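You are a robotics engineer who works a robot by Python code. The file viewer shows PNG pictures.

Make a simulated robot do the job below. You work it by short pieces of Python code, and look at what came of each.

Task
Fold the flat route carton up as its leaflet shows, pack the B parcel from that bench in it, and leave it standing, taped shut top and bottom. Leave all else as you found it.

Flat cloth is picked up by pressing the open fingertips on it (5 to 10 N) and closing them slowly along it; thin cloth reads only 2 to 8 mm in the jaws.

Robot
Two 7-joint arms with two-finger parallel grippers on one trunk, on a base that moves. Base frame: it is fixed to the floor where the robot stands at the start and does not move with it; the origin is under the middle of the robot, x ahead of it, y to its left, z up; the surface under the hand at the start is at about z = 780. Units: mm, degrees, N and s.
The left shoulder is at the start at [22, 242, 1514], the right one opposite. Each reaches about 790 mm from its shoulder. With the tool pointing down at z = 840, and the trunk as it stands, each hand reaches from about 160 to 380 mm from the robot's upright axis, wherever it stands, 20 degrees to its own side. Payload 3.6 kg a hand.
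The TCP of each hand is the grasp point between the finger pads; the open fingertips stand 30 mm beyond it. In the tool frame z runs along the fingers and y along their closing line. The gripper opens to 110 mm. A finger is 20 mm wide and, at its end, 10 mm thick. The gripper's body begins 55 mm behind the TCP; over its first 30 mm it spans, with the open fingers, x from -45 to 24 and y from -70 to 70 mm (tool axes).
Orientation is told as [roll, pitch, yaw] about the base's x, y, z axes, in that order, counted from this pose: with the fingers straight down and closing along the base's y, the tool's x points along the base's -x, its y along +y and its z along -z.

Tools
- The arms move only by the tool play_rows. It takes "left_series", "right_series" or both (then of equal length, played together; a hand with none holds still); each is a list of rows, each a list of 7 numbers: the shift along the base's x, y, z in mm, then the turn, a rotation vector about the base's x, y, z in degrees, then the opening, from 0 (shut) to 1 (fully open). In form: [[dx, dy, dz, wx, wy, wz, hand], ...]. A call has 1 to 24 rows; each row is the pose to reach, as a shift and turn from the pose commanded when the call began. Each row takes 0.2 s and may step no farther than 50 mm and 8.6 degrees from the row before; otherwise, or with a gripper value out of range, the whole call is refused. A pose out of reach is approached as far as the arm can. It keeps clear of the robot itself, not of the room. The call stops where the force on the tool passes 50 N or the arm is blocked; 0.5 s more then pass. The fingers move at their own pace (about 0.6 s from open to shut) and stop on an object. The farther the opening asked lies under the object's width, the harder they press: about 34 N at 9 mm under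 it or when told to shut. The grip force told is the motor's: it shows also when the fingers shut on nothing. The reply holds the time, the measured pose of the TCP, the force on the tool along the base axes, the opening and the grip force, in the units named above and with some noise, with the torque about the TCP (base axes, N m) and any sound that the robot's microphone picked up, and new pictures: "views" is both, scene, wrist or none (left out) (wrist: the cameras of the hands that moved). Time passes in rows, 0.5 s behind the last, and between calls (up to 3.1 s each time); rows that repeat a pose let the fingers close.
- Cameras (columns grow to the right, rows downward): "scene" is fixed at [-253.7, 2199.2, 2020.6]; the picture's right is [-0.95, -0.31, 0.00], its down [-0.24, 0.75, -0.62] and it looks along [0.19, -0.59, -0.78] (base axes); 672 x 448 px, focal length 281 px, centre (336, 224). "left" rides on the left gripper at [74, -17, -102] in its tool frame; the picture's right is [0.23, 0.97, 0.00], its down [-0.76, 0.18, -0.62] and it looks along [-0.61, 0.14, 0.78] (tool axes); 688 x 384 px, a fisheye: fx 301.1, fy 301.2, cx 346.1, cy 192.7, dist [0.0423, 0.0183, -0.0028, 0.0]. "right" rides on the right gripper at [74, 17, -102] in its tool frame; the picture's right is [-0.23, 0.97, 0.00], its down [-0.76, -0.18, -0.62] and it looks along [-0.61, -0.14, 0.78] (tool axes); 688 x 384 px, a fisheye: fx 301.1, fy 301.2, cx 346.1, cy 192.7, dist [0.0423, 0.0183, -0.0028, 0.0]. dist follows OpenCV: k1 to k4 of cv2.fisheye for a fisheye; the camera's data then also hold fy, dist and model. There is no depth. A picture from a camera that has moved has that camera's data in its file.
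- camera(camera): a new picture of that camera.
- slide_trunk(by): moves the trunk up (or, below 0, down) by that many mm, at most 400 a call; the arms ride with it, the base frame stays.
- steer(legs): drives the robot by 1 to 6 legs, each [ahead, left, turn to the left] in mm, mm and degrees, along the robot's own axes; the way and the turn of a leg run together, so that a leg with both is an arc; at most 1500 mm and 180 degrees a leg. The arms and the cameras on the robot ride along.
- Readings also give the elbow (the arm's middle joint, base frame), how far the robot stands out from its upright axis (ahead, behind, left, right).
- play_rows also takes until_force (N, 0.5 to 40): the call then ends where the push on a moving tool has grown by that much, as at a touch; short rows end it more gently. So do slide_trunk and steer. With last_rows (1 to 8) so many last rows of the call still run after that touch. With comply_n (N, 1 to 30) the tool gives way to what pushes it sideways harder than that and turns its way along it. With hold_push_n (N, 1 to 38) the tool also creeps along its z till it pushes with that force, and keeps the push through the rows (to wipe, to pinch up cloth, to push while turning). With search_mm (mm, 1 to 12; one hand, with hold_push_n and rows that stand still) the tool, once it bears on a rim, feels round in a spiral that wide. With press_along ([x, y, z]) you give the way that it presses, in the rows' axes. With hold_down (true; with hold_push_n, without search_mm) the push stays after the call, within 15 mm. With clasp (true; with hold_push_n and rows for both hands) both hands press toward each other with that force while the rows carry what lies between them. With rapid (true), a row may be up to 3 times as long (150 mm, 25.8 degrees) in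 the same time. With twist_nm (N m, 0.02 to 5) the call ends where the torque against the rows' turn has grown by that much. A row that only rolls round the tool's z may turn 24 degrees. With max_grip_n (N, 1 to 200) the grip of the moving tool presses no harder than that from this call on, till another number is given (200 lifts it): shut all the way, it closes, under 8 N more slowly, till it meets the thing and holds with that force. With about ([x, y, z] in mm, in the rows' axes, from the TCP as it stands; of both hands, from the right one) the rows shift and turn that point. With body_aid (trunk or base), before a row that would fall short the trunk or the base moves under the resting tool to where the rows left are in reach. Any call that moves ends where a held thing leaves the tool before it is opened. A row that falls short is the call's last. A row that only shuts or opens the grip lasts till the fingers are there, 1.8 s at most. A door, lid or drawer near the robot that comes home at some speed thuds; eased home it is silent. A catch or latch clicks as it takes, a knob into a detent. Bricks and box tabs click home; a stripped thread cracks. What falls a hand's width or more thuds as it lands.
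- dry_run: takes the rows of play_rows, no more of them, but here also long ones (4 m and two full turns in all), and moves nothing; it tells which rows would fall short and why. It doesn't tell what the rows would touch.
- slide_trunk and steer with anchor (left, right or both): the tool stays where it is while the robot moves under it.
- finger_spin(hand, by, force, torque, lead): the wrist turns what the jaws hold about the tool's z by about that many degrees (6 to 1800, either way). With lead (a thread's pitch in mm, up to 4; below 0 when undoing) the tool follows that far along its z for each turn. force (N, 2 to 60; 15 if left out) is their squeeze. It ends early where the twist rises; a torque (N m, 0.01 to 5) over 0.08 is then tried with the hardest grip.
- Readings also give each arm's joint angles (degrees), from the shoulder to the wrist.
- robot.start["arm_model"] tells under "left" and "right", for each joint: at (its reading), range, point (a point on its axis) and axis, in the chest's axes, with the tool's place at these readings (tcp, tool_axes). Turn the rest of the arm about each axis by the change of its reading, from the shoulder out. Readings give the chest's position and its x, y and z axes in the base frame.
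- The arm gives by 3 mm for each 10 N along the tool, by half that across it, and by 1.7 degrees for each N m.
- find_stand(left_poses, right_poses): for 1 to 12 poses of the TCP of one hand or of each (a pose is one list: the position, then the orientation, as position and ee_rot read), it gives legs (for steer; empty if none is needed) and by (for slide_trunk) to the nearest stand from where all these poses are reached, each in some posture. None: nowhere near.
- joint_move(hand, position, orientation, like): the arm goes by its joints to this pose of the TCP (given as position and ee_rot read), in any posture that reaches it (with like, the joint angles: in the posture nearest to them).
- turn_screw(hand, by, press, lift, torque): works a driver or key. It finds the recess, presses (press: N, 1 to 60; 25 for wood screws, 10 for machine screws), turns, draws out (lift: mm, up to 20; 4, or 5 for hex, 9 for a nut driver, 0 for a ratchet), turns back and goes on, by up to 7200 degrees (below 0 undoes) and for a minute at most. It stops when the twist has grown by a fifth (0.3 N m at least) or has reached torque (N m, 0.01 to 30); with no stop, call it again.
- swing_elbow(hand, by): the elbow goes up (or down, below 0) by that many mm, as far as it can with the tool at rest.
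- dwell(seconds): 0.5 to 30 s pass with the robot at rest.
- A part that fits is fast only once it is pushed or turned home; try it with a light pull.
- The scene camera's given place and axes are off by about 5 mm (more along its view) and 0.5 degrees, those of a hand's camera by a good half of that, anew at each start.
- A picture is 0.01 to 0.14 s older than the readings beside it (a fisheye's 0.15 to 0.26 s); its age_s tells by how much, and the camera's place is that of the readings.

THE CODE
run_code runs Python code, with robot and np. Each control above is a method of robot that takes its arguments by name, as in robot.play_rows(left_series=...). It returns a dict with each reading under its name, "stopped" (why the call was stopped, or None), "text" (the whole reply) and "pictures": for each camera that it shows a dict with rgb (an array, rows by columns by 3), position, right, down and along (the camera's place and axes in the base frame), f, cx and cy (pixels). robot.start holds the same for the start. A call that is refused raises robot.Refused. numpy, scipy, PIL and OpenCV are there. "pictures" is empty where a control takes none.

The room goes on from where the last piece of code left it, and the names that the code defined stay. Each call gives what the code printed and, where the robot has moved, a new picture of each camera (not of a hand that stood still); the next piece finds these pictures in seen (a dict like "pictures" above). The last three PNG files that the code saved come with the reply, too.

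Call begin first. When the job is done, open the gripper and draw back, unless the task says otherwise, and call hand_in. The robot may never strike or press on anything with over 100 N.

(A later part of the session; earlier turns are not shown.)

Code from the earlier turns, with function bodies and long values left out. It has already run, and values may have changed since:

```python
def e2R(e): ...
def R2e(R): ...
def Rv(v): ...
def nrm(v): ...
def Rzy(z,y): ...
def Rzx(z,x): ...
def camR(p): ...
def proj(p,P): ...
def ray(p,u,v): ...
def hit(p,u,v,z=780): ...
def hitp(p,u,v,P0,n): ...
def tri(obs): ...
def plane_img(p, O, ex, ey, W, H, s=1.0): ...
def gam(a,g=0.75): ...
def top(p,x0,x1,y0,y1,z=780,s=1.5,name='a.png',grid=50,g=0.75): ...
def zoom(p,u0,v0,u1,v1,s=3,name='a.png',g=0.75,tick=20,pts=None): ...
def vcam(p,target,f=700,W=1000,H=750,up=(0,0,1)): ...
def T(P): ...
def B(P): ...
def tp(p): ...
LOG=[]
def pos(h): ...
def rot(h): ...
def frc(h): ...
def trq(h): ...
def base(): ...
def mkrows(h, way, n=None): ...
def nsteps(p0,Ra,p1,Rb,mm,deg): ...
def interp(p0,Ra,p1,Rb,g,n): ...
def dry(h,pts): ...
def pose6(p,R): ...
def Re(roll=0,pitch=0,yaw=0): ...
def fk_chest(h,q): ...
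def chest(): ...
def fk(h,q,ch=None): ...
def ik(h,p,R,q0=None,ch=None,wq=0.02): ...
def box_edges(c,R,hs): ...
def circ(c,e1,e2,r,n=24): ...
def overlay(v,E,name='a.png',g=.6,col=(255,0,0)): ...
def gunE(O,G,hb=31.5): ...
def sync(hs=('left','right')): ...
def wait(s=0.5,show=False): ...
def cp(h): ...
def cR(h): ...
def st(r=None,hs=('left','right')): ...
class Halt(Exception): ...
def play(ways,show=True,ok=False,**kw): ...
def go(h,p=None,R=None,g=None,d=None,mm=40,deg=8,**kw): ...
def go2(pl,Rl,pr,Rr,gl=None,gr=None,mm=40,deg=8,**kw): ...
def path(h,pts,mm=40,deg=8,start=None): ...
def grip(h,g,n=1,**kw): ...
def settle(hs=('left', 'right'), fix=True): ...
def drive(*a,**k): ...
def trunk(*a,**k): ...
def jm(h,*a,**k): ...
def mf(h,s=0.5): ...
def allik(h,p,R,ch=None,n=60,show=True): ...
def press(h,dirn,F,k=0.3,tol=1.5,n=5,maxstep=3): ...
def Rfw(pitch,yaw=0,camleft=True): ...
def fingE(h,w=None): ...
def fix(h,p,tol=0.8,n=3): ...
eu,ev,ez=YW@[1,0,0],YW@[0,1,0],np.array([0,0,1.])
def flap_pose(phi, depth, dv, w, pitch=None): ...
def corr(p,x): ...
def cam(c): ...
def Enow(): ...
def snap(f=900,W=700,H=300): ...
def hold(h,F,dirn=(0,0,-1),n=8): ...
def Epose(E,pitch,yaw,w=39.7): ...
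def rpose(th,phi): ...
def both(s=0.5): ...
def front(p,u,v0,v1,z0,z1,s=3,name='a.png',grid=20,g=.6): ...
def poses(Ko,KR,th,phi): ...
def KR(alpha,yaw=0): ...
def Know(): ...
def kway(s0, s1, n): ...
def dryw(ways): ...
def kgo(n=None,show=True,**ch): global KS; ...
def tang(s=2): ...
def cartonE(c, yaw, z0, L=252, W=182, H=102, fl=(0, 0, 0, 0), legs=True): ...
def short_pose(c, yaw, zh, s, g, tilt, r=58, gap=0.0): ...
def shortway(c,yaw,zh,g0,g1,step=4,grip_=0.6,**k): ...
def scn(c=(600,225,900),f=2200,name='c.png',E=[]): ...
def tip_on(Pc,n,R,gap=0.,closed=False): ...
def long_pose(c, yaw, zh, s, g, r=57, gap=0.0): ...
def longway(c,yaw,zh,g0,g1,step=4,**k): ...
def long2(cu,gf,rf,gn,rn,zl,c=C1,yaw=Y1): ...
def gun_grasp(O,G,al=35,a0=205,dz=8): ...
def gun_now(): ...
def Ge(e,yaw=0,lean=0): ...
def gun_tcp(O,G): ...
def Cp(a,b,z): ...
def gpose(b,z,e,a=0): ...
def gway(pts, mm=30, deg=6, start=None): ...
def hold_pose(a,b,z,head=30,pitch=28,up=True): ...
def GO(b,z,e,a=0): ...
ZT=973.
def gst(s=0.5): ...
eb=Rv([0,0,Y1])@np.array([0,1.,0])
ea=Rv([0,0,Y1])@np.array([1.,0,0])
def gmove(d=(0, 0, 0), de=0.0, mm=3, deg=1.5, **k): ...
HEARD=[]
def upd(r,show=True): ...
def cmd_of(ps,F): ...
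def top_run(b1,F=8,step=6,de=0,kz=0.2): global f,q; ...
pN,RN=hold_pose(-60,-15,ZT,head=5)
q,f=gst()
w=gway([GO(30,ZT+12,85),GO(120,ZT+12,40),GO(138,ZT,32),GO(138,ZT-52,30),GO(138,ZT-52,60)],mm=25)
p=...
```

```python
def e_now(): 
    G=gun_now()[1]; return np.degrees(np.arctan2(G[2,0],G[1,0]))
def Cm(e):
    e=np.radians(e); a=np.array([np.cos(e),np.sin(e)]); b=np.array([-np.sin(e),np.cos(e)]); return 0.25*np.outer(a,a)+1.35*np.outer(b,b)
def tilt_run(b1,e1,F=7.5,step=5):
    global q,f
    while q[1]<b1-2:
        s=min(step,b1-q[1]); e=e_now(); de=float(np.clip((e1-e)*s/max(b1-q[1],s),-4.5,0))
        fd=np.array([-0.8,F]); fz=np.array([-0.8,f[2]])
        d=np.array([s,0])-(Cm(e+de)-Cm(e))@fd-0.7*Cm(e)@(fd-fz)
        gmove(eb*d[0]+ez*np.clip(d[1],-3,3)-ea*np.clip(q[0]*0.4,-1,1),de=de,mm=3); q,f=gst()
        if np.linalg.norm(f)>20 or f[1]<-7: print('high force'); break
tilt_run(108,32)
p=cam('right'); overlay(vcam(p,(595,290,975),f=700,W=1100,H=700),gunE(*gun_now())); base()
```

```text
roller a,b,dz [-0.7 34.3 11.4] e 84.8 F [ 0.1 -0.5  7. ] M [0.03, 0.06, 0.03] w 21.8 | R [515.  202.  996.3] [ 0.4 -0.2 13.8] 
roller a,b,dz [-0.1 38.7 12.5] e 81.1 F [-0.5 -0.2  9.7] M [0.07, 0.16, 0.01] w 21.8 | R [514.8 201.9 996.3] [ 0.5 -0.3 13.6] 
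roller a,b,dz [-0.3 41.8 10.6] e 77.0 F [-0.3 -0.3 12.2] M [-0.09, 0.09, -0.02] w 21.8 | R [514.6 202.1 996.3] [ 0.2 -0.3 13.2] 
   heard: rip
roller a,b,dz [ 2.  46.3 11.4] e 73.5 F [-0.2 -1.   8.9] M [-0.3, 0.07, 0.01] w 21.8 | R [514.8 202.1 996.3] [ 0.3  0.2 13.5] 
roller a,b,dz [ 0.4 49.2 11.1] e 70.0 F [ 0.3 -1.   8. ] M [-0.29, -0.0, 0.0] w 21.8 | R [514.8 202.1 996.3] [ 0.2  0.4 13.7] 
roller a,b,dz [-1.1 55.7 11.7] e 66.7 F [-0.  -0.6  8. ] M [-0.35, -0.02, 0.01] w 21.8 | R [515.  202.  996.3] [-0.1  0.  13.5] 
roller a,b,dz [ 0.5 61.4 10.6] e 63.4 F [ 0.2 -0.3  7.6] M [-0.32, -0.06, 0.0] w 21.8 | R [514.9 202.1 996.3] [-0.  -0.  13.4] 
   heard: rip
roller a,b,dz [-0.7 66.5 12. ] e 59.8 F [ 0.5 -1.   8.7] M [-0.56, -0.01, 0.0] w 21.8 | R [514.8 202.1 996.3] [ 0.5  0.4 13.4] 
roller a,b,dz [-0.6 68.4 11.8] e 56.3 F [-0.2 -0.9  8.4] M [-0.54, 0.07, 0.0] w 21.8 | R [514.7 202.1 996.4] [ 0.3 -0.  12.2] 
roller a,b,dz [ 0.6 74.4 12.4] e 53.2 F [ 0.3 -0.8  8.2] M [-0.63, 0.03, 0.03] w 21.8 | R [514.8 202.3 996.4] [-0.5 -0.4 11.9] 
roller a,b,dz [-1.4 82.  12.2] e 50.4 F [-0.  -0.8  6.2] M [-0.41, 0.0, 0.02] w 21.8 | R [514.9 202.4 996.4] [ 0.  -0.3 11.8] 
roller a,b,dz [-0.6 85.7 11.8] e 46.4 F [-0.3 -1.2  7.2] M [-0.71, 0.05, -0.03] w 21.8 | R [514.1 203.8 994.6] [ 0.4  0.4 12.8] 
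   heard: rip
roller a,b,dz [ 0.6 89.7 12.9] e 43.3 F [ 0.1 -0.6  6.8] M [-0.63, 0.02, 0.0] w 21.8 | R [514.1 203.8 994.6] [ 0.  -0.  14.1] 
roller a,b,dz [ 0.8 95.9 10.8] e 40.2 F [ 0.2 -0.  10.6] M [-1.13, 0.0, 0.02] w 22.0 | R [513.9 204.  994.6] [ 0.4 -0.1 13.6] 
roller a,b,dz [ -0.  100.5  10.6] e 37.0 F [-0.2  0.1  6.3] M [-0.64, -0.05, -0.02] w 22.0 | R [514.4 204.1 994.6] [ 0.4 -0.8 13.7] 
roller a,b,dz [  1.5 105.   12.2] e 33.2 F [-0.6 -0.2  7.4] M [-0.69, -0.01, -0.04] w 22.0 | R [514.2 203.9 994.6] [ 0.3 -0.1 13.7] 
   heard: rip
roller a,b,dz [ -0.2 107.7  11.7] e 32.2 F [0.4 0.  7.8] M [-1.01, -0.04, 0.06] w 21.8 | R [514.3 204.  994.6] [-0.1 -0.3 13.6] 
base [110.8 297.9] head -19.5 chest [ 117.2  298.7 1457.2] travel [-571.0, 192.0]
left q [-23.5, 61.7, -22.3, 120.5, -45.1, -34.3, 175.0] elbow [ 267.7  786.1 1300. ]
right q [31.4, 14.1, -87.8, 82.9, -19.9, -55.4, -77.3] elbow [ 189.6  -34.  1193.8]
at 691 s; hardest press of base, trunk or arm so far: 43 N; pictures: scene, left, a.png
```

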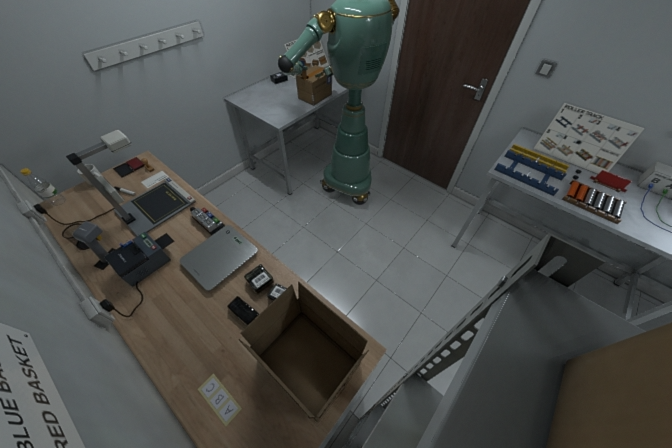

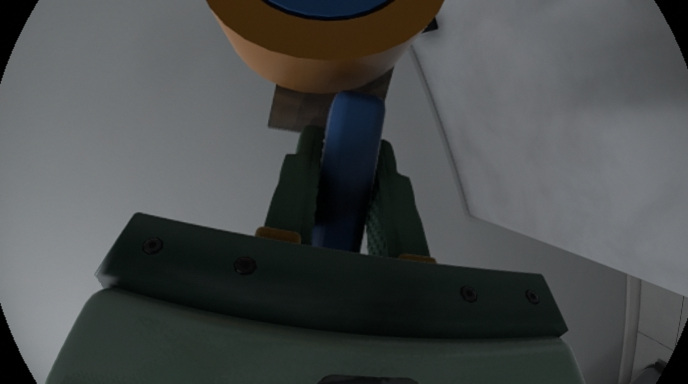

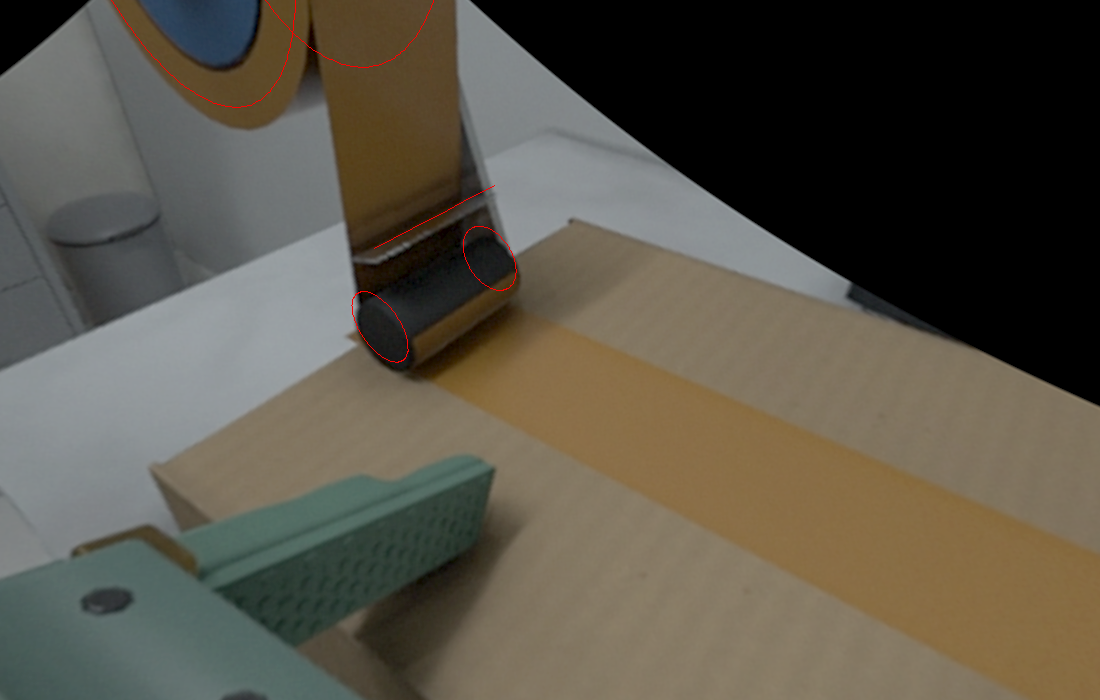

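```python
w=gway([GO(125,ZT+8,31),GO(136,ZT-4,30),GO(136,ZT-52,30),GO(136,ZT-52,60)],mm=12)
dryw(w)
print(LOG[-1][LOG[-1].find('left_joint'):][:200])
for nm,g in[('now',None),('down',GO(137,ZT-52,30)),('cut',GO(137,ZT-52,58))]:
    print(nm); t=(pos('left'),rot('left')) if g is None else gun_tcp(*g); o=allik('left',*t,n=40)
```

```text
every row is in reach
left_joint angles: [-23.5, 61.7, -22.3, 120.5, -45.1, -34.3, 175.0]
left_elbow: [546.0, 625.7, 1300.0]
right_position: [553.2, -6.4, 994.6]
right_ee_rot: [-0.1, 62.2, 164.5]
right_force: [-0.5, -0.5, 
now
[-19  -8  29 121  73 -54  19] elbow [ 130  522 1156]
[-27  12  15 121  60 -32  34] elbow [ 130  627 1175]
[-31  41  -3 121 -14 -17 121] elbow [ 191  744 1239]
[-28  55 -14 121 -41 -27 162] elbow [ 240  777 1280]
[  -7   72  -46  121  -46  -47 -169] elbow [ 318  791 1337]
[   5   74  -59  121  -45  -51 -164] elbow [ 336  789 1349]
[  19   76  -76  121  -43  -56 -160] elbow [ 353  785 1361]
[  78  -14  145  121   64 -150  -22] elbow [ 473  364 1368]
[  36   76  -95  121  -42  -60 -155] elbow [ 370  780 1371]
[  56   74 -118  121  -39  -66 -150] elbow [ 392  770 1385]
[  71   71 -136  121  -36  -72 -144] elbow [ 413  757 1397]
[ -10  -21   42  121 -143   72  153] elbow [ 156  443 1160]
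[ -30   25    7  121 -152   20 -130] elbow [ 151  689 1201]
[ -31   29    5  121 -162   18 -117] elbow [ 159  704 1210]
[-31  39  -2 121 162  17 -74] elbow [ 187  740 1236]
[-10  70 -41 121 111  45 -15] elbow [ 311  792 1332]
[ 10  75 -65 121 108  53 -11] elbow [ 342  788 1353]
[ 26  76 -84 121 106  58  -9] elbow [ 360  783 1365]
[ 78 -14 145 121 120 150  35] elbow [ 473  364 1368]
[ 34  76 -93 121 106  60  -8] elbow [ 368  780 1370]
[  78   68 -145  121  103   76   -3] elbow [ 427  746 1406]
down
[-17  -8  36 104  90 -55  -1] elbow [ 143  521 1153]
[ -2 -21  56 104  88 -79  -1] elbow [ 188  436 1157]
[-22   1  27 104  92 -43  -1] elbow [ 133  569 1159]
[-26  12  18 104  94 -29  -2] elbow [ 134  625 1174]
[-30  26   6 104 106 -10 -12] elbow [ 155  691 1202]
[-30  33   0 104 162  -3 -67] elbow [ 172  717 1217]
[ -30   35   -1  104 -162   -3 -101] elbow [ 176  722 1221]
[ -29   42   -7  104 -101  -10 -154] elbow [ 198  744 1238]
[ -26   52  -19  104  -85  -23 -156] elbow [ 235  767 1265]
[  62  -12  138  104   68 -144  -18] elbow [ 447  389 1290]
[ 163  119  145  104  -74  -36 -151] elbow [ 279  779 1293]
[  66   -7  145  104   61 -146  -25] elbow [ 469  410 1308]
[  17   70  -80  104  -60  -57 -140] elbow [ 350  774 1331]
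[  29   70  -96  104  -56  -62 -137] elbow [ 369  768 1340]
[  44   69 -114  104  -51  -68 -133] elbow [ 390  758 1350]
[  64   63 -141  104  -42  -81 -124] elbow [ 430  730 1365]
[-30  33   1 104 -24   3 116] elbow [ 171  716 1217]
[-15  63 -39 104  88  39  10] elbow [ 287  780 1298]
[168 116 137 104  88  41  10] elbow [ 295  781 1302]
[ 66  -7 145 104 123 146  38] elbow [ 469  410 1308]
[ -2  68 -57 104  89  48  10] elbow [ 320  780 1316]
[ 14  70 -76 104  90  55  10] elbow [ 346  775 1329]
[ 31  70 -98 104  91  63  10] elbow [ 372  767 1341]
[  58   65 -133  104   92   77   10] elbow [ 417  740 1361]
cut
[-20  -3  10 126  27 -53  38] elbow [ 137  536 1155]
[-21  13   0 126  15 -50  63] elbow [ 160  617 1165]
[-14 -21  23 126  37 -60  14] elbow [ 136  441 1165]
[-20  29  -9 126   5 -51  87] elbow [ 200  681 1189]
[ -6  54 -35 126  -6 -60 128] elbow [ 297  749 1259]
[ 16  64 -63 126  -7 -68 149] elbow [ 358  755 1306]
[ 40  66 -92 126  -5 -74 162] elbow [ 399  746 1339]
[  55   65 -109  126   -4  -78  170] elbow [ 421  736 1358]
[  81   56 -142  126    1  -87 -170] elbow [ 473  692 1404]
[-11  49 -28 126 145  58 -91] elbow [ 275  740 1242]
[  2  60 -47 126 139  64 -76] elbow [ 327  755 1282]
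[ 35  66 -86 126 134  73 -61] elbow [ 391  749 1333]
at 691 s; hardest press of base, trunk or arm so far: 43 N; pictures: scene
```

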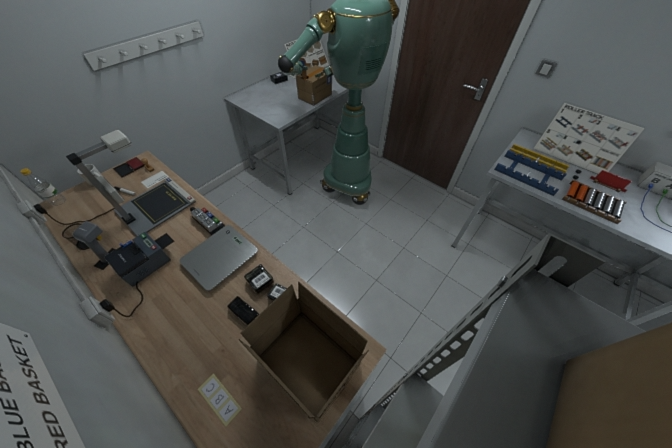

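```python
r=robot.swing_elbow(hand='left',by=-125); upd(r,False); st(r,('left',)); base(); q,f=gst()
```

```text
L [ 573.1  485.  1118.8] z [0.83, -0.46, -0.3] y [-0.01, 0.53, -0.85] F [-0.6  0.1  3. ] M [-0.78, 0.0, -0.06] w 22.1 g 34.1
base [110.9 298. ] head -19.5 chest [ 116.9  298.6 1457.5] travel [-571.0, 192.0]
left q [-29.3, 21.1, 10.1, 120.3, 49.6, -23.6, 47.6] elbow [ 144.3  669.3 1192.7]
right q [31.4, 14.0, -87.8, 82.7, -20.0, -55.3, -77.3] elbow [ 191.   -37.8 1190.4]
roller a,b,dz [ -1.4 108.2  11.7] e 32.0 F [-0.5  0.2  7.8] M [-0.76, -0.01, -0.12] w 22.1 | R [514.3 203.1 995.1] [-0.1 -0.3 13.1]
at 693 s; hardest press of base, trunk or arm so far: 43 N; pictures: scene
```

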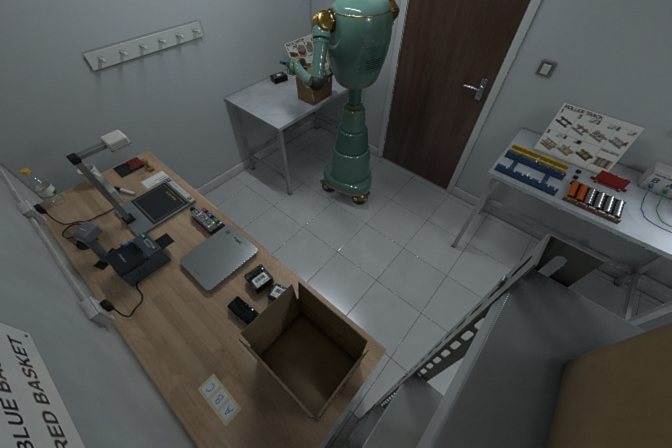

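```python
def follow(n_steps,F=7,step=2.5,stop_dz=-50):
    global q,f,PSI
    for i in range(n_steps):
        ff=np.array([f@eb,f[2]]); m=np.linalg.norm(ff); e=e_now()
        if m>2: PSI=max(PSI-5,float(np.clip(np.degrees(np.arctan2(ff[0],ff[1]))+3,0,90)))
        else: PSI=min(90,PSI+12)
        if q[2]<-8: PSI=90
        ps=np.radians(min(90,PSI+(6 if PSI>12 else 0))); n=np.array([np.sin(ps),np.cos(ps)]); t=np.array([n[1],-n[0]])
        s=step if q[2]>-8 else min(7,q[2]-stop_dz+1)
        df=F*n-ff if PSI<90 else n*(F-ff@n)
        dd=-0.7*Cm(e)@df
        if PSI>=90: dd=-n*np.clip(0.6*(n@Cm(e)@n)*(F-ff@n),-2,2.5)
        d=t*s+np.clip(dd,-3,3)
        gmove(eb*d[0]+ez*d[1]-ea*np.clip(q[0]*0.4,-1,1),mm=2.5); print('psi %2.0f'%PSI,end=' '); q,f=gst()
        if np.linalg.norm(f)>18 or q[2]<stop_dz+1: break
PSI=0
follow(14,stop_dz=-12)
p=cam('right'); overlay(vcam(p,(595,320,975),f=700,W=1100,H=700),gunE(*gun_now()))
```

```text
psi  5 roller a,b,dz [ -0.4 110.5  11.5] e 32.3 F [ 0.2 -0.4  6.5] M [-0.71, -0.03, -0.03] w 22.1 | R [514.3 203.1 995.1] [-0.1 -0.  14. ] 
psi  0 roller a,b,dz [ -0.2 111.7  10.3] e 32.1 F [-0.3 -0.1  7.4] M [-0.77, 0.01, -0.06] w 22.1 | R [514.3 203.  995.1] [ 0.5  0.2 13.7] 
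psi  2 roller a,b,dz [  0.1 114.2  12.4] e 32.1 F [ 0.1 -1.   6.4] M [-0.75, -0.03, -0.04] w 22.1 | R [514.3 203.  995.1] [-0.3  0.1 14.1] 
psi  0 roller a,b,dz [ -0.5 115.9  11.7] e 31.9 F [-0.4 -1.   7.1] M [-0.82, -0.02, -0.03] w 22.1 | R [514.3 203.  995.1] [-0.2  0.1 13.6] 
psi  0 roller a,b,dz [ -1.5 118.3  11.3] e 31.9 F [-0.1 -0.2  6.9] M [-0.78, -0.07, -0.01] w 22.1 | R [514.3 203.  995.1] [-0.1 -0.  13.5] 
psi  1 roller a,b,dz [ -0.8 121.2  11. ] e 32.1 F [ 0.  -0.6  6.5] M [-0.75, 0.05, -0.04] w 22.1 | R [514.3 203.  995.1] [ 0.1 -0.1 14. ] 
psi  0 roller a,b,dz [  0.  124.8  11.7] e 32.1 F [-0.1 -0.9  6.5] M [-0.77, 0.07, -0.06] w 22.1 | R [514.3 203.  995.1] [ 0.2 -0.3 13.8] 
psi  0 roller a,b,dz [  0.7 131.2   9.3] e 32.9 F [0.5 2.9 7.1] M [-0.36, 0.07, 0.0] w 22.1 | R [514.4 203.4 995. ] [ 0.2 -0.6 13.4] 
psi 25 roller a,b,dz [ -0.1 135.2   6. ] e 34.0 F [0.  3.4 3.3] M [0.26, 0.07, -0.06] w 21.7 | R [514.6 203.5 995.1] [-0.3  0.4 13.7] 
psi 49 roller a,b,dz [ -0.7 135.7   5.4] e 33.7 F [0.4 4.  5.4] M [0.02, 0.07, 0.01] w 21.7 | R [514.4 203.5 995.1] [ 0.3  0.1 13.1] 
   heard: rip
psi 44 roller a,b,dz [  0.2 138.7  -1.4] e 34.9 F [0.1 2.3 0.8] M [0.66, 0.05, -0.06] w 21.7 | R [514.7 203.4 995.1] [ 0.2 -0.2 13.7] 
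psi 74 roller a,b,dz [ -0.  139.7  -4.3] e 35.3 F [-0.4  3.4  0.3] M [0.75, 0.03, -0.02] w 21.7 | R [514.7 203.4 995.1] [ 0.3  0.1 13.9] 
psi 88 roller a,b,dz [ -0.2 139.2  -6.6] e 35.8 F [-0.1  5.   0.5] M [0.98, 0.03, 0.01] w 21.7 | R [515.3 203.8 996.5] [ 0.1 -0.2 14.3] 
psi 87 roller a,b,dz [  1.  138.5  -7.9] e 35.8 F [0.1 5.5 0.3] M [1.04, 0.04, -0.03] w 21.7 | R [515.3 203.8 996.5] [-0.  -0.2 14.2]
at 708 s; hardest press of base, trunk or arm so far: 43 N; pictures: scene, left, a.png
```

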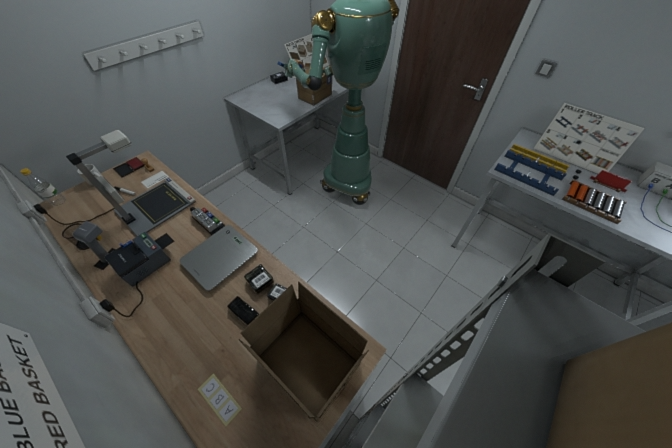

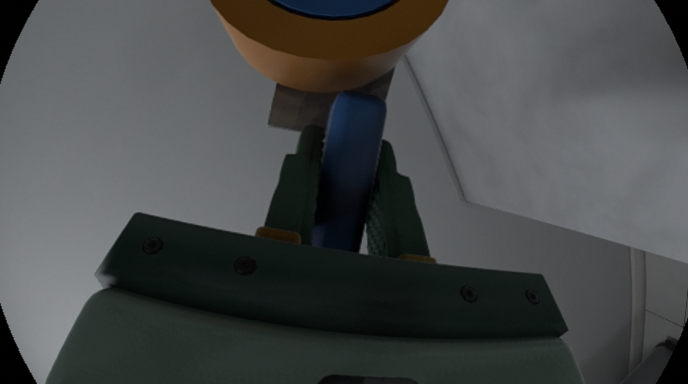

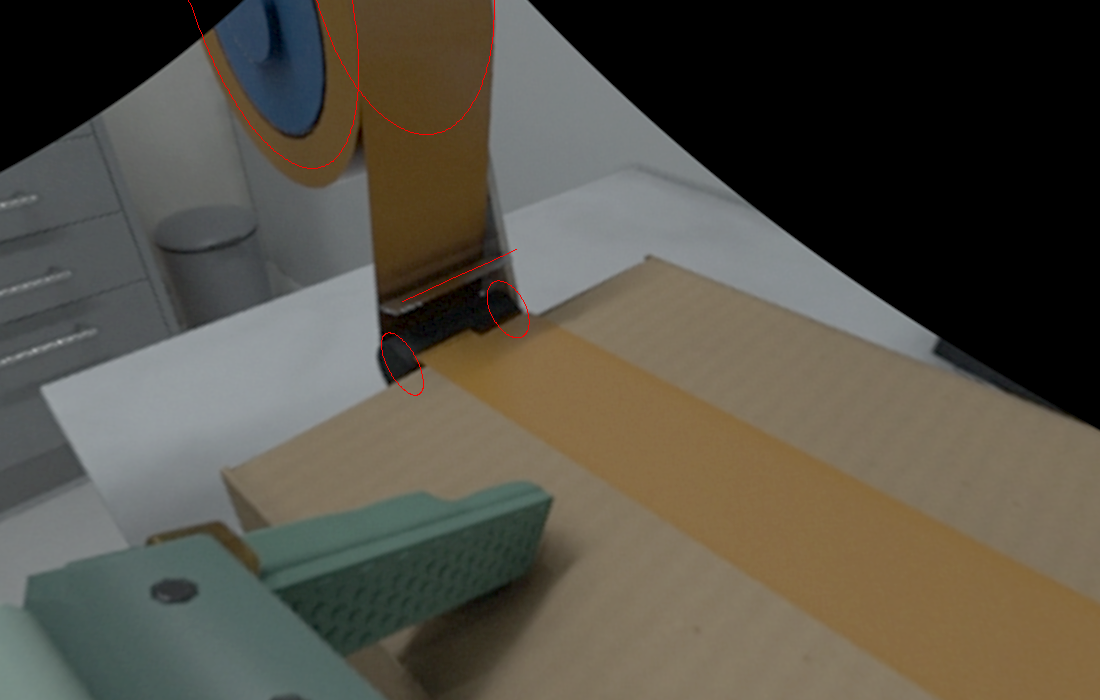

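```python
import inspect
st()
```

```text
L [ 575.2  506.2 1109.1] z [0.83, -0.44, -0.33] y [-0.01, 0.58, -0.81] F [ 0.   6.3 -3.6] M [1.04, 0.04, -0.03] w 21.7 g 34.5
R [515.3 203.8 996.5] z [0.88, 0.11, -0.47] y [0.12, -0.99, -0.0] F [ 0.7 -0.3 13.9] M [0.01, -0.31, -0.02] w 110.2 g 0.0
at 708 s; hardest press of base, trunk or arm so far: 43 N; pictures: none, as the robot has not moved
```

```python
def follow(n_steps,F=7,step=2.5,stop_dz=-50):
    global q,f,PSI
    for i in range(n_steps):
        ff=np.array([f@eb,f[2]]); m=np.linalg.norm(ff); e=e_now(); dz=q[2]-ZT
        if m>2: PSI=max(PSI-5,float(np.clip(np.degrees(np.arctan2(ff[0],ff[1]))+3,0,90)))
        else: PSI=min(90,PSI+12)
        if dz<-7: PSI=90
        ps=np.radians(min(90,PSI+(6 if PSI>12 else 0))); n=np.array([np.sin(ps),np.cos(ps)]); t=np.array([n[1],-n[0]])
        s=step if dz>-7 else min(6,dz-stop_dz+1)
        df=F*n-ff if PSI<90 else n*(F-ff@n)
        dd=-0.7*Cm(e)@df
        if PSI>=90: dd=-n*np.clip(0.6*(n@Cm(e)@n)*(F-ff@n),-2,2.5)
        d=t*s+np.clip(dd,-3,3)
        gmove(eb*d[0]+ez*d[1]-ea*np.clip(q[0]*0.4,-1,1),mm=2.5); print('psi %2.0f'%PSI,end=' '); q,f=gst()
        if np.linalg.norm(f)>18 or q[2]-ZT<stop_dz+1: break
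q,f=gst()
follow(4,F=6,stop_dz=-50)
base()
scn(E=[])
```

```text
roller a,b,dz [  1.  138.5  -7.9] e 35.8 F [0.3 5.5 0.9] M [1.09, 0.06, -0.04] w 21.7 | R [515.3 203.8 996.5] [ 0.1  0.3 14.3] 
psi 90 roller a,b,dz [  0.8 137.  -14.5] e 36.0 F [0.1 5.8 0.2] M [1.11, 0.02, -0.06] w 21.7 | R [515.3 203.8 996.5] [-0.1 -0.3 13.9] 
   heard: rip
psi 90 roller a,b,dz [  0.3 138.3 -20.2] e 35.8 F [0.4 5.4 0.3] M [1.03, 0.02, -0.03] w 21.7 | R [515.3 203.8 996.5] [ 0.1 -0.3 13.9] 
psi 90 roller a,b,dz [  0.8 138.7 -26.9] e 35.6 F [-0.1  4.6  0.3] M [0.92, -0.0, 0.0] w 21.7 | R [515.3 203.8 996.5] [ 0.2  0.  14.2] 
psi 90 roller a,b,dz [  0.3 138.6 -33.3] e 35.8 F [0.5 6.  0.7] M [1.18, 0.02, 0.02] w 21.7 | R [515.4 203.9 996.5] [ 0.  -0.1 14.1] 
base [110.9 298. ] head -19.5 chest [ 116.5  298.7 1457.2] travel [-571.0, 192.0]
left q [-30.2, 24.9, 8.1, 114.2, 49.7, -16.9, 42.5] elbow [ 147.4  689.4 1201.5]
right q [31.4, 14.0, -87.8, 82.7, -20.0, -55.3, -77.3] elbow [ 191.   -37.8 1190.4]
at 714 s; hardest press of base, trunk or arm so far: 43 N; pictures: scene, left, c.png
```

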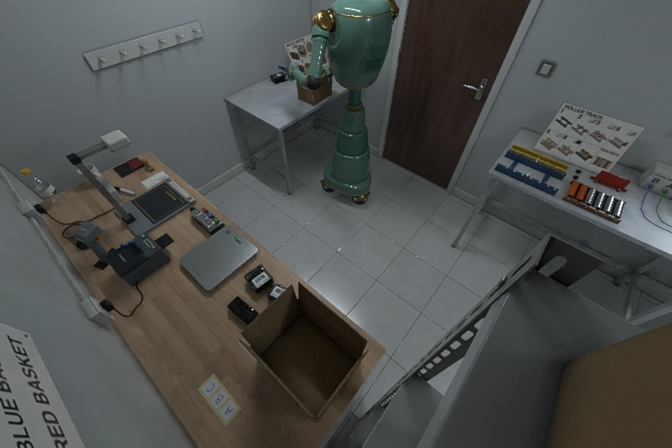

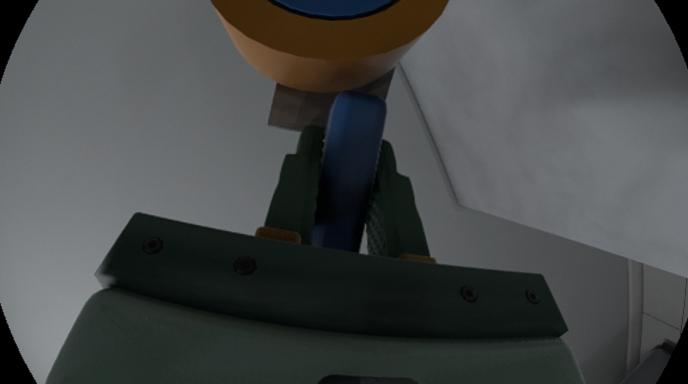

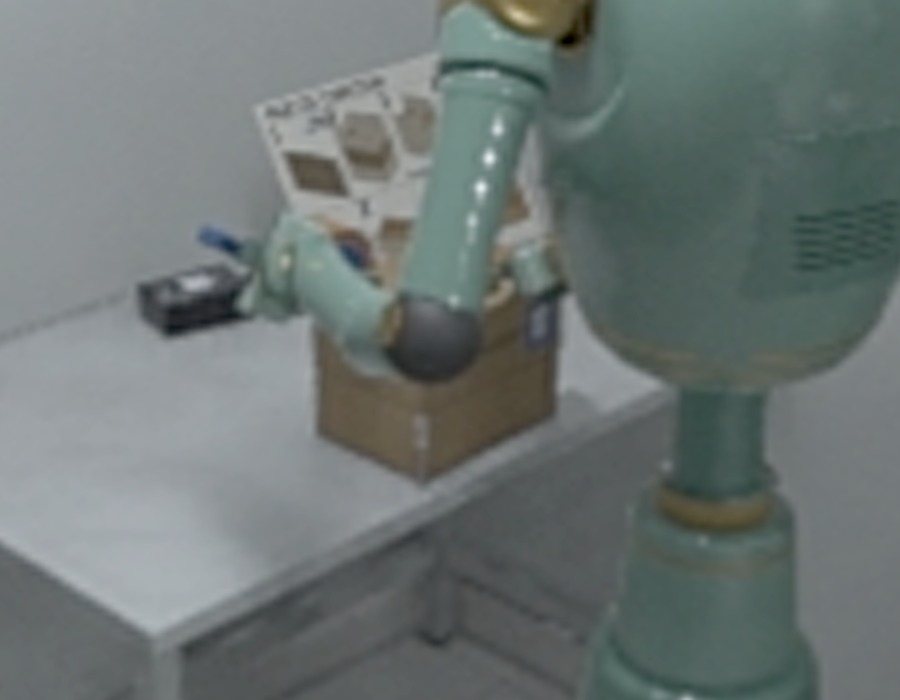

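```python
follow(8,F=5.8,stop_dz=-70)
base()
p=cam('right'); zoom(p,0,0,688,384,s=1.5,name='a.png')
scn(E=[])
```

```text
heard: rip
psi 90 roller a,b,dz [ -0.  136.5 -37.7] e 35.7 F [-0.   5.8  0.5] M [1.04, 0.04, -0.01] w 21.7 | R [515.3 203.8 996.5] [ 0.1  0.1 14.3] 
psi 90 roller a,b,dz [ -0.6 138.1 -43.4] e 35.8 F [-0.3  6.2  0.4] M [1.07, 0.03, -0.04] w 21.7 | R [515.3 203.8 996.5] [ 0.4  0.2 14.5] 
psi 90 roller a,b,dz [  0.4 136.4 -50.2] e 35.7 F [0.1 4.6 0.1] M [0.97, 0.02, 0.0] w 22.1 | R [515.3 203.8 996.5] [ 0.6 -0.2 14.1] 
psi 90 roller a,b,dz [ -0.1 137.6 -56.7] e 36.0 F [0.3 6.  0.8] M [1.14, 0.02, -0.01] w 22.1 | R [515.3 203.8 996.5] [-0.1 -0.1 14. ] 
psi 90 roller a,b,dz [  1.2 137.  -63.4] e 35.8 F [-0.2  5.6  0.5] M [1.02, 0.01, 0.0] w 22.1 | R [515.3 203.8 996.5] [ 0.3 -0.1 14.3] 
psi 90 roller a,b,dz [  0.4 136.8 -69.3] e 35.8 F [-0.   5.9  0.7] M [1.07, 0.04, -0.01] w 22.1 | R [515.3 203.8 996.5] [-0.4 -0.1 14. ] 
base [110.8 297.9] head -19.5 chest [ 116.5  298.7 1457.2] travel [-571.0, 192.0]
left q [-28.5, 28.1, 2.2, 106.5, 50.0, -7.4, 38.6] elbow [ 163.9  695.6 1201.2]
right q [31.4, 14.0, -87.8, 82.7, -20.0, -55.3, -77.3] elbow [ 191.   -37.8 1190.4]
at 723 s; hardest press of base, trunk or arm so far: 43 N; pictures: scene, left, a.png, c.png
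```

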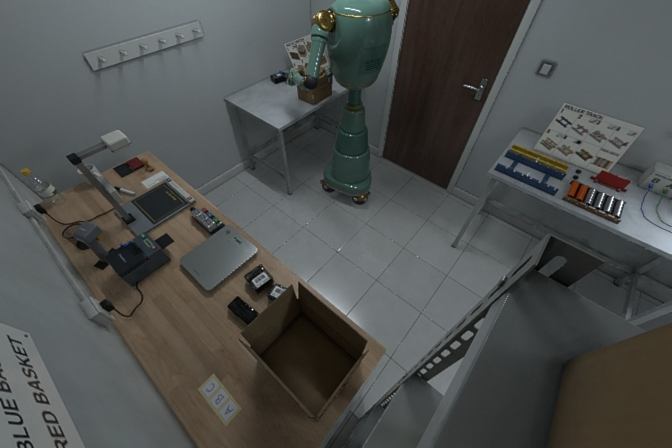

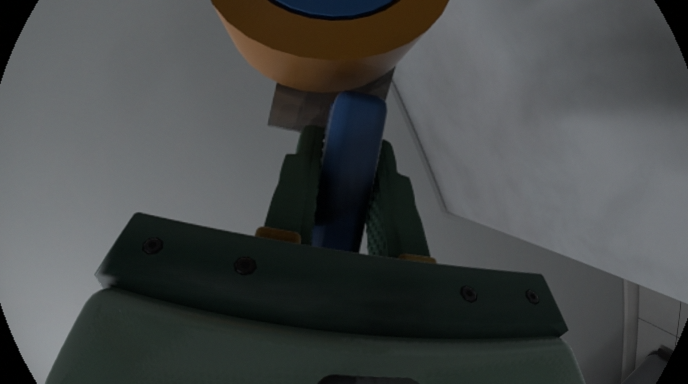

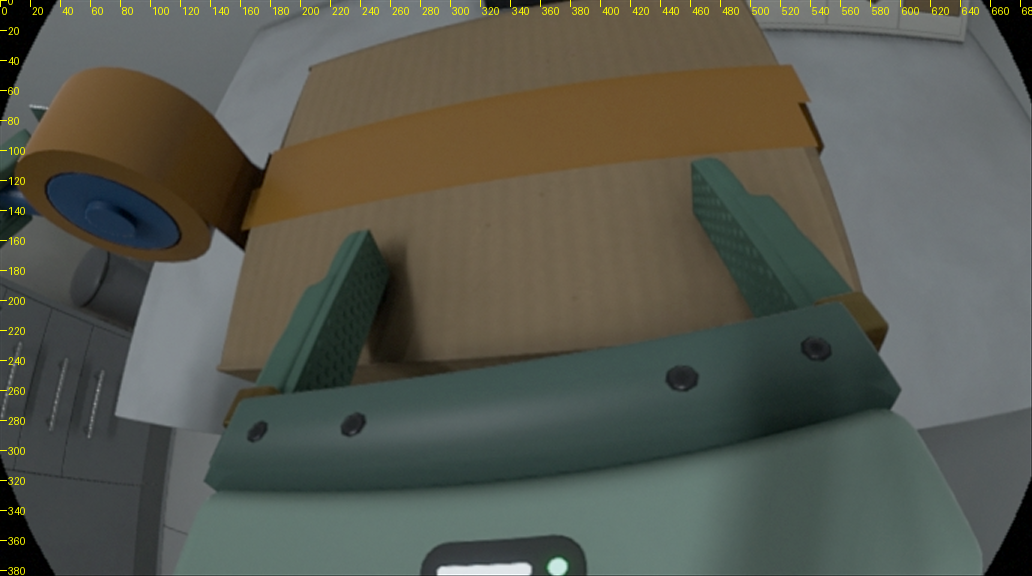

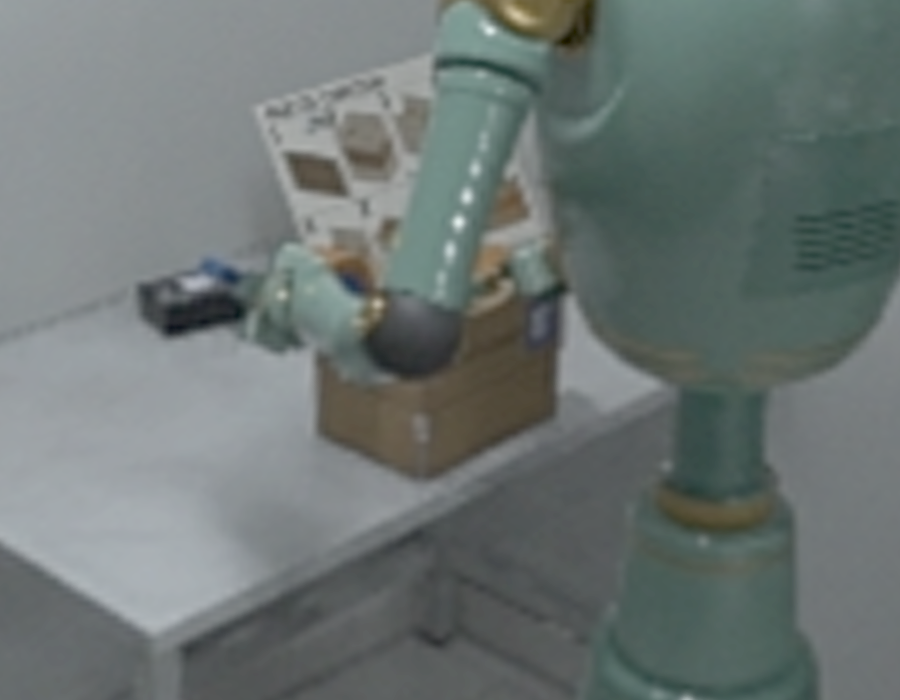

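```python
def tilt_wall(e1,F=5.5,step=3):
    global q,f
    n0=len(HEARD)
    for i in range(15):
        e=e_now()
        if e>e1-0.7: break
        de=min(step,e1-e); n=np.array([1.,0]); fd=np.array([F,0.4]); ff=np.array([f@eb,0.4])
        d=-(Cm(e+de)-Cm(e))@fd-0.6*Cm(e)@(fd-ff)
        gmove(eb*np.clip(d[0],-2.5,2.5)+ez*np.clip(d[1],-2,2),de=de,mm=3); q,f=gst()
        if np.linalg.norm(f)>13: print('high force'); break
        if any('rip'!=h[1] for h in HEARD[n0:]): break
tilt_wall(52)
p=cam('right'); zoom(p,0,0,344,284,s=3,name='a.png')
```

```text
roller a,b,dz [  0.2 136.9 -68.2] e 38.7 F [-0.5  5.   0.1] M [1.1, 0.12, -0.1] w 22.1 | R [515.3 203.8 996.5] [ 0.2 -0.3 14.1] 
roller a,b,dz [ -0.6 136.2 -68.9] e 41.6 F [-0.5  4.1  0.3] M [1.01, 0.02, -0.06] w 22.1 | R [515.4 203.7 996.5] [ 0.4 -0.3 14. ] 
roller a,b,dz [ -1.6 136.5 -67. ] e 44.7 F [-0.2  4.  -0.1] M [1.01, 0.07, -0.05] w 22.1 | R [515.4 203.6 996.5] [-0.1 -0.1 14.6] 
roller a,b,dz [  0.6 135.  -64.6] e 47.6 F [-0.2  5.1  0.9] M [0.87, 0.03, -0.12] w 22.1 | R [515.3 203.8 996.5] [-0.1 -0.5 13.9] 
roller a,b,dz [  0.2 135.3 -64.1] e 50.3 F [0.9 6.5 2.1] M [0.79, 0.01, -0.09] w 22.1 | R [515.3 203.9 996.5] [ 0.3 -0.2 14.3] 
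roller a,b,dz [  0.8 133.7 -64. ] e 52.0 F [0.3 5.  0.4] M [0.82, 0.02, -0.07] w 22.1 | R [515.3 203.6 996.5] [ 0.  -0.2 13.8]
at 730 s; hardest press of base, trunk or arm so far: 43 N; pictures: scene, left, a.png
```

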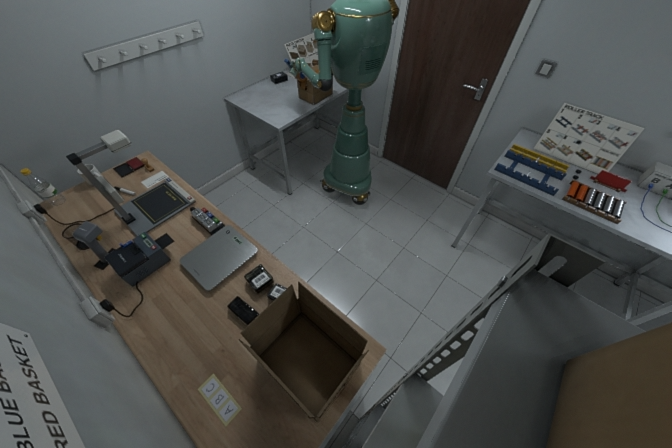

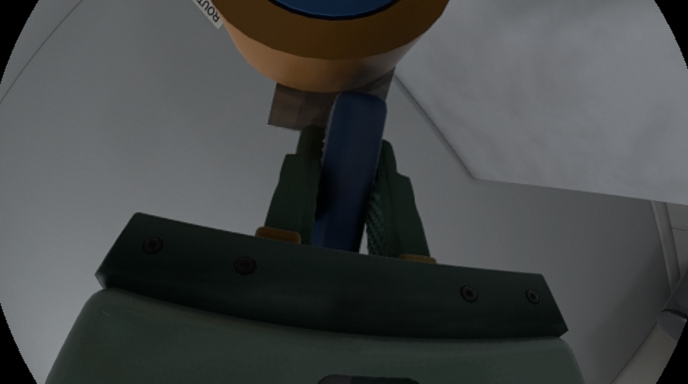

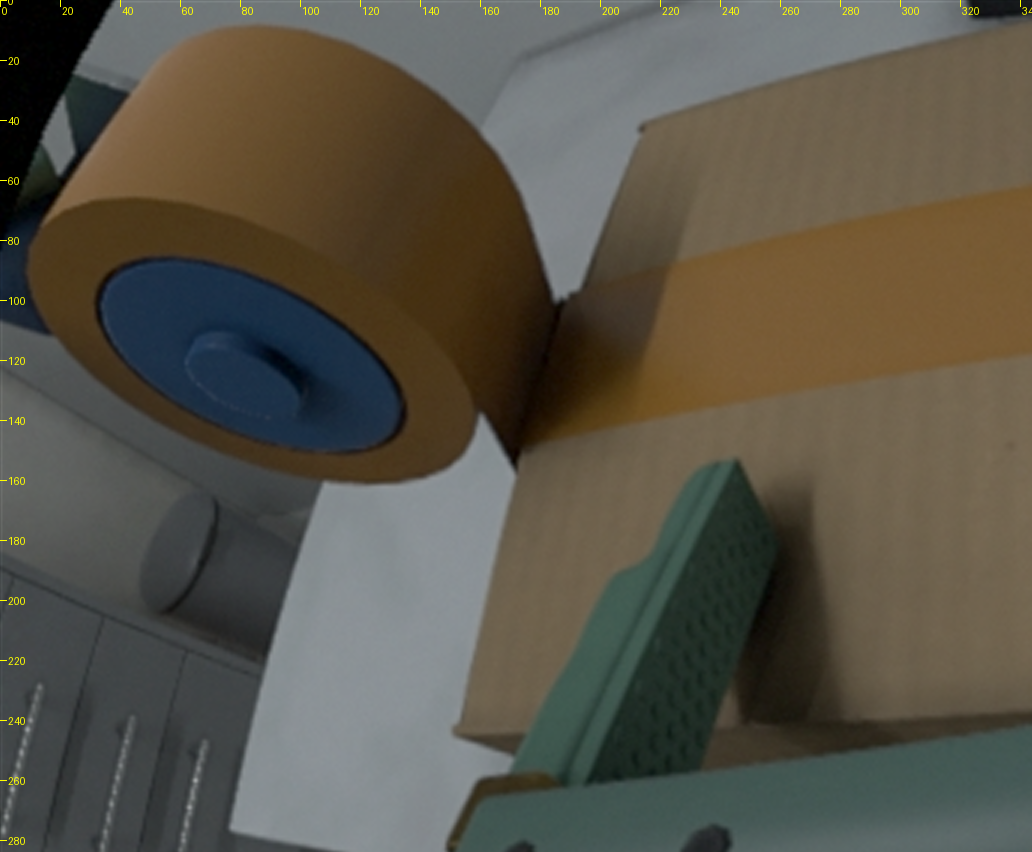

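```python
tilt_wall(59,F=6,step=2.5)
p=cam('right'); zoom(p,0,0,344,284,s=3,name='a.png'); base()
```

```text
roller a,b,dz [ -1.4 133.4 -62.9] e 54.6 F [0.2 6.7 2.9] M [0.86, 0.03, -0.07] w 22.1 | R [515.2 203.7 996.4] [ 0.  -0.2 14. ] 
roller a,b,dz [ -0.8 132.7 -62.4] e 56.7 F [-0.2  6.7  5.1] M [0.65, 0.13, -0.13] w 22.1 | R [515.1 203.9 996.4] [ 0.3  0.  14.2] 
roller a,b,dz [  1.6 133.2 -60.4] e 59.0 F [-0.8  6.3  5. ] M [0.66, 0.16, -0.13] w 22.1 | R [515.1 203.8 996.4] [ 0.3 -0.2 13.9] 
base [110.8 297.9] head -19.5 chest [ 116.7  298.7 1457.7] travel [-571.0, 192.0]
left q [-19.8, 0.7, 6.6, 123.8, 21.8, -50.2, 43.4] elbow [ 140.7  552.6 1156.4]
right q [31.4, 14.0, -87.8, 82.7, -20.0, -55.3, -77.3] elbow [ 191.   -37.8 1190.4]
at 734 s; hardest press of base, trunk or arm so far: 43 N; pictures: scene, left, a.png
```

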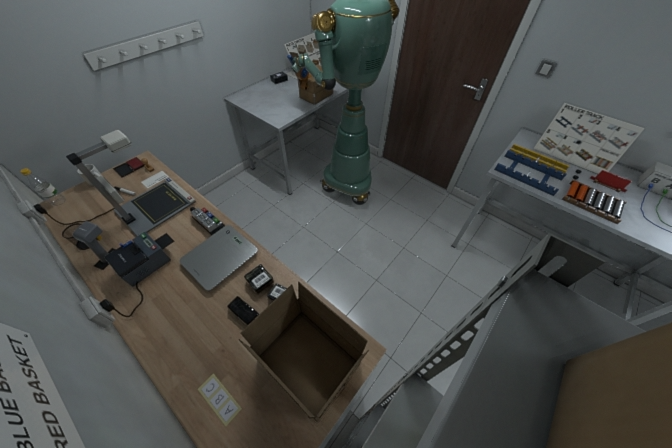

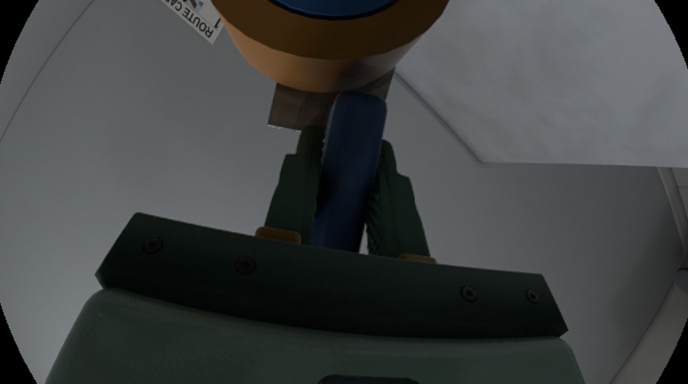

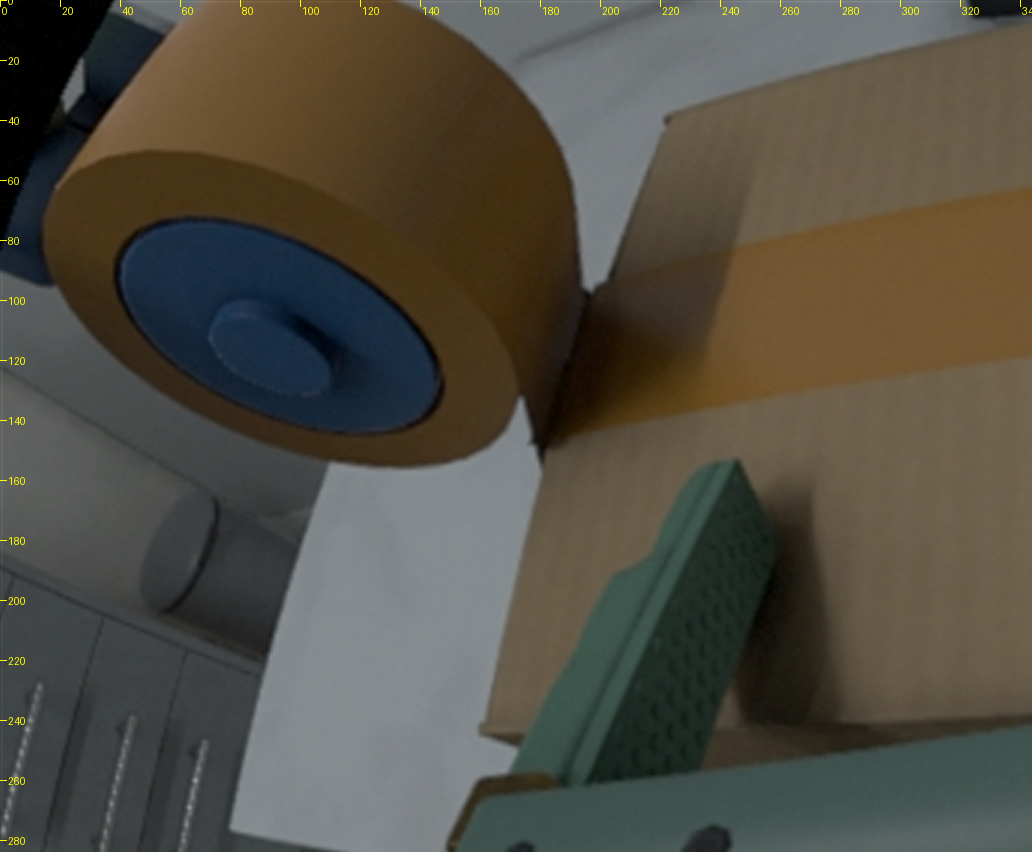

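```python
gmove(eb*3+ez*0,de=-5,mm=2); q,f=gst()
gmove(eb*1.5,de=-5,mm=2); q,f=gst()
gmove(eb*1.0,de=-4,mm=2); q,f=gst()
p=cam('right'); zoom(p,0,0,344,284,s=3,name='a.png')
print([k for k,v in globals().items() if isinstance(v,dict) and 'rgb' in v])
```

```text
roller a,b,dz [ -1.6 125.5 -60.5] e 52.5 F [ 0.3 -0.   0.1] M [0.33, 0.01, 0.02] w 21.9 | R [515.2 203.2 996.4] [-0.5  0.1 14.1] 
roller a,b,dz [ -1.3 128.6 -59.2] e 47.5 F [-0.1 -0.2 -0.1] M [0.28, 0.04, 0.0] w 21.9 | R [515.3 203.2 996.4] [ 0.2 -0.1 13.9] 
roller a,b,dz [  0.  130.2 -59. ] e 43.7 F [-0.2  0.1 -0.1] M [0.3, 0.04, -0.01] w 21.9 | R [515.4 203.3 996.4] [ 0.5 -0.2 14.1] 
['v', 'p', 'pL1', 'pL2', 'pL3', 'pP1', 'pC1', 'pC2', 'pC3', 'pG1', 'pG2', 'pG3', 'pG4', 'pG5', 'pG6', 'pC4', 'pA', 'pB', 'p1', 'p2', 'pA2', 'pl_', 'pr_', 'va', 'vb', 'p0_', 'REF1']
at 740 s; hardest press of base, trunk or arm so far: 43 N; pictures: scene, left, a.png
```

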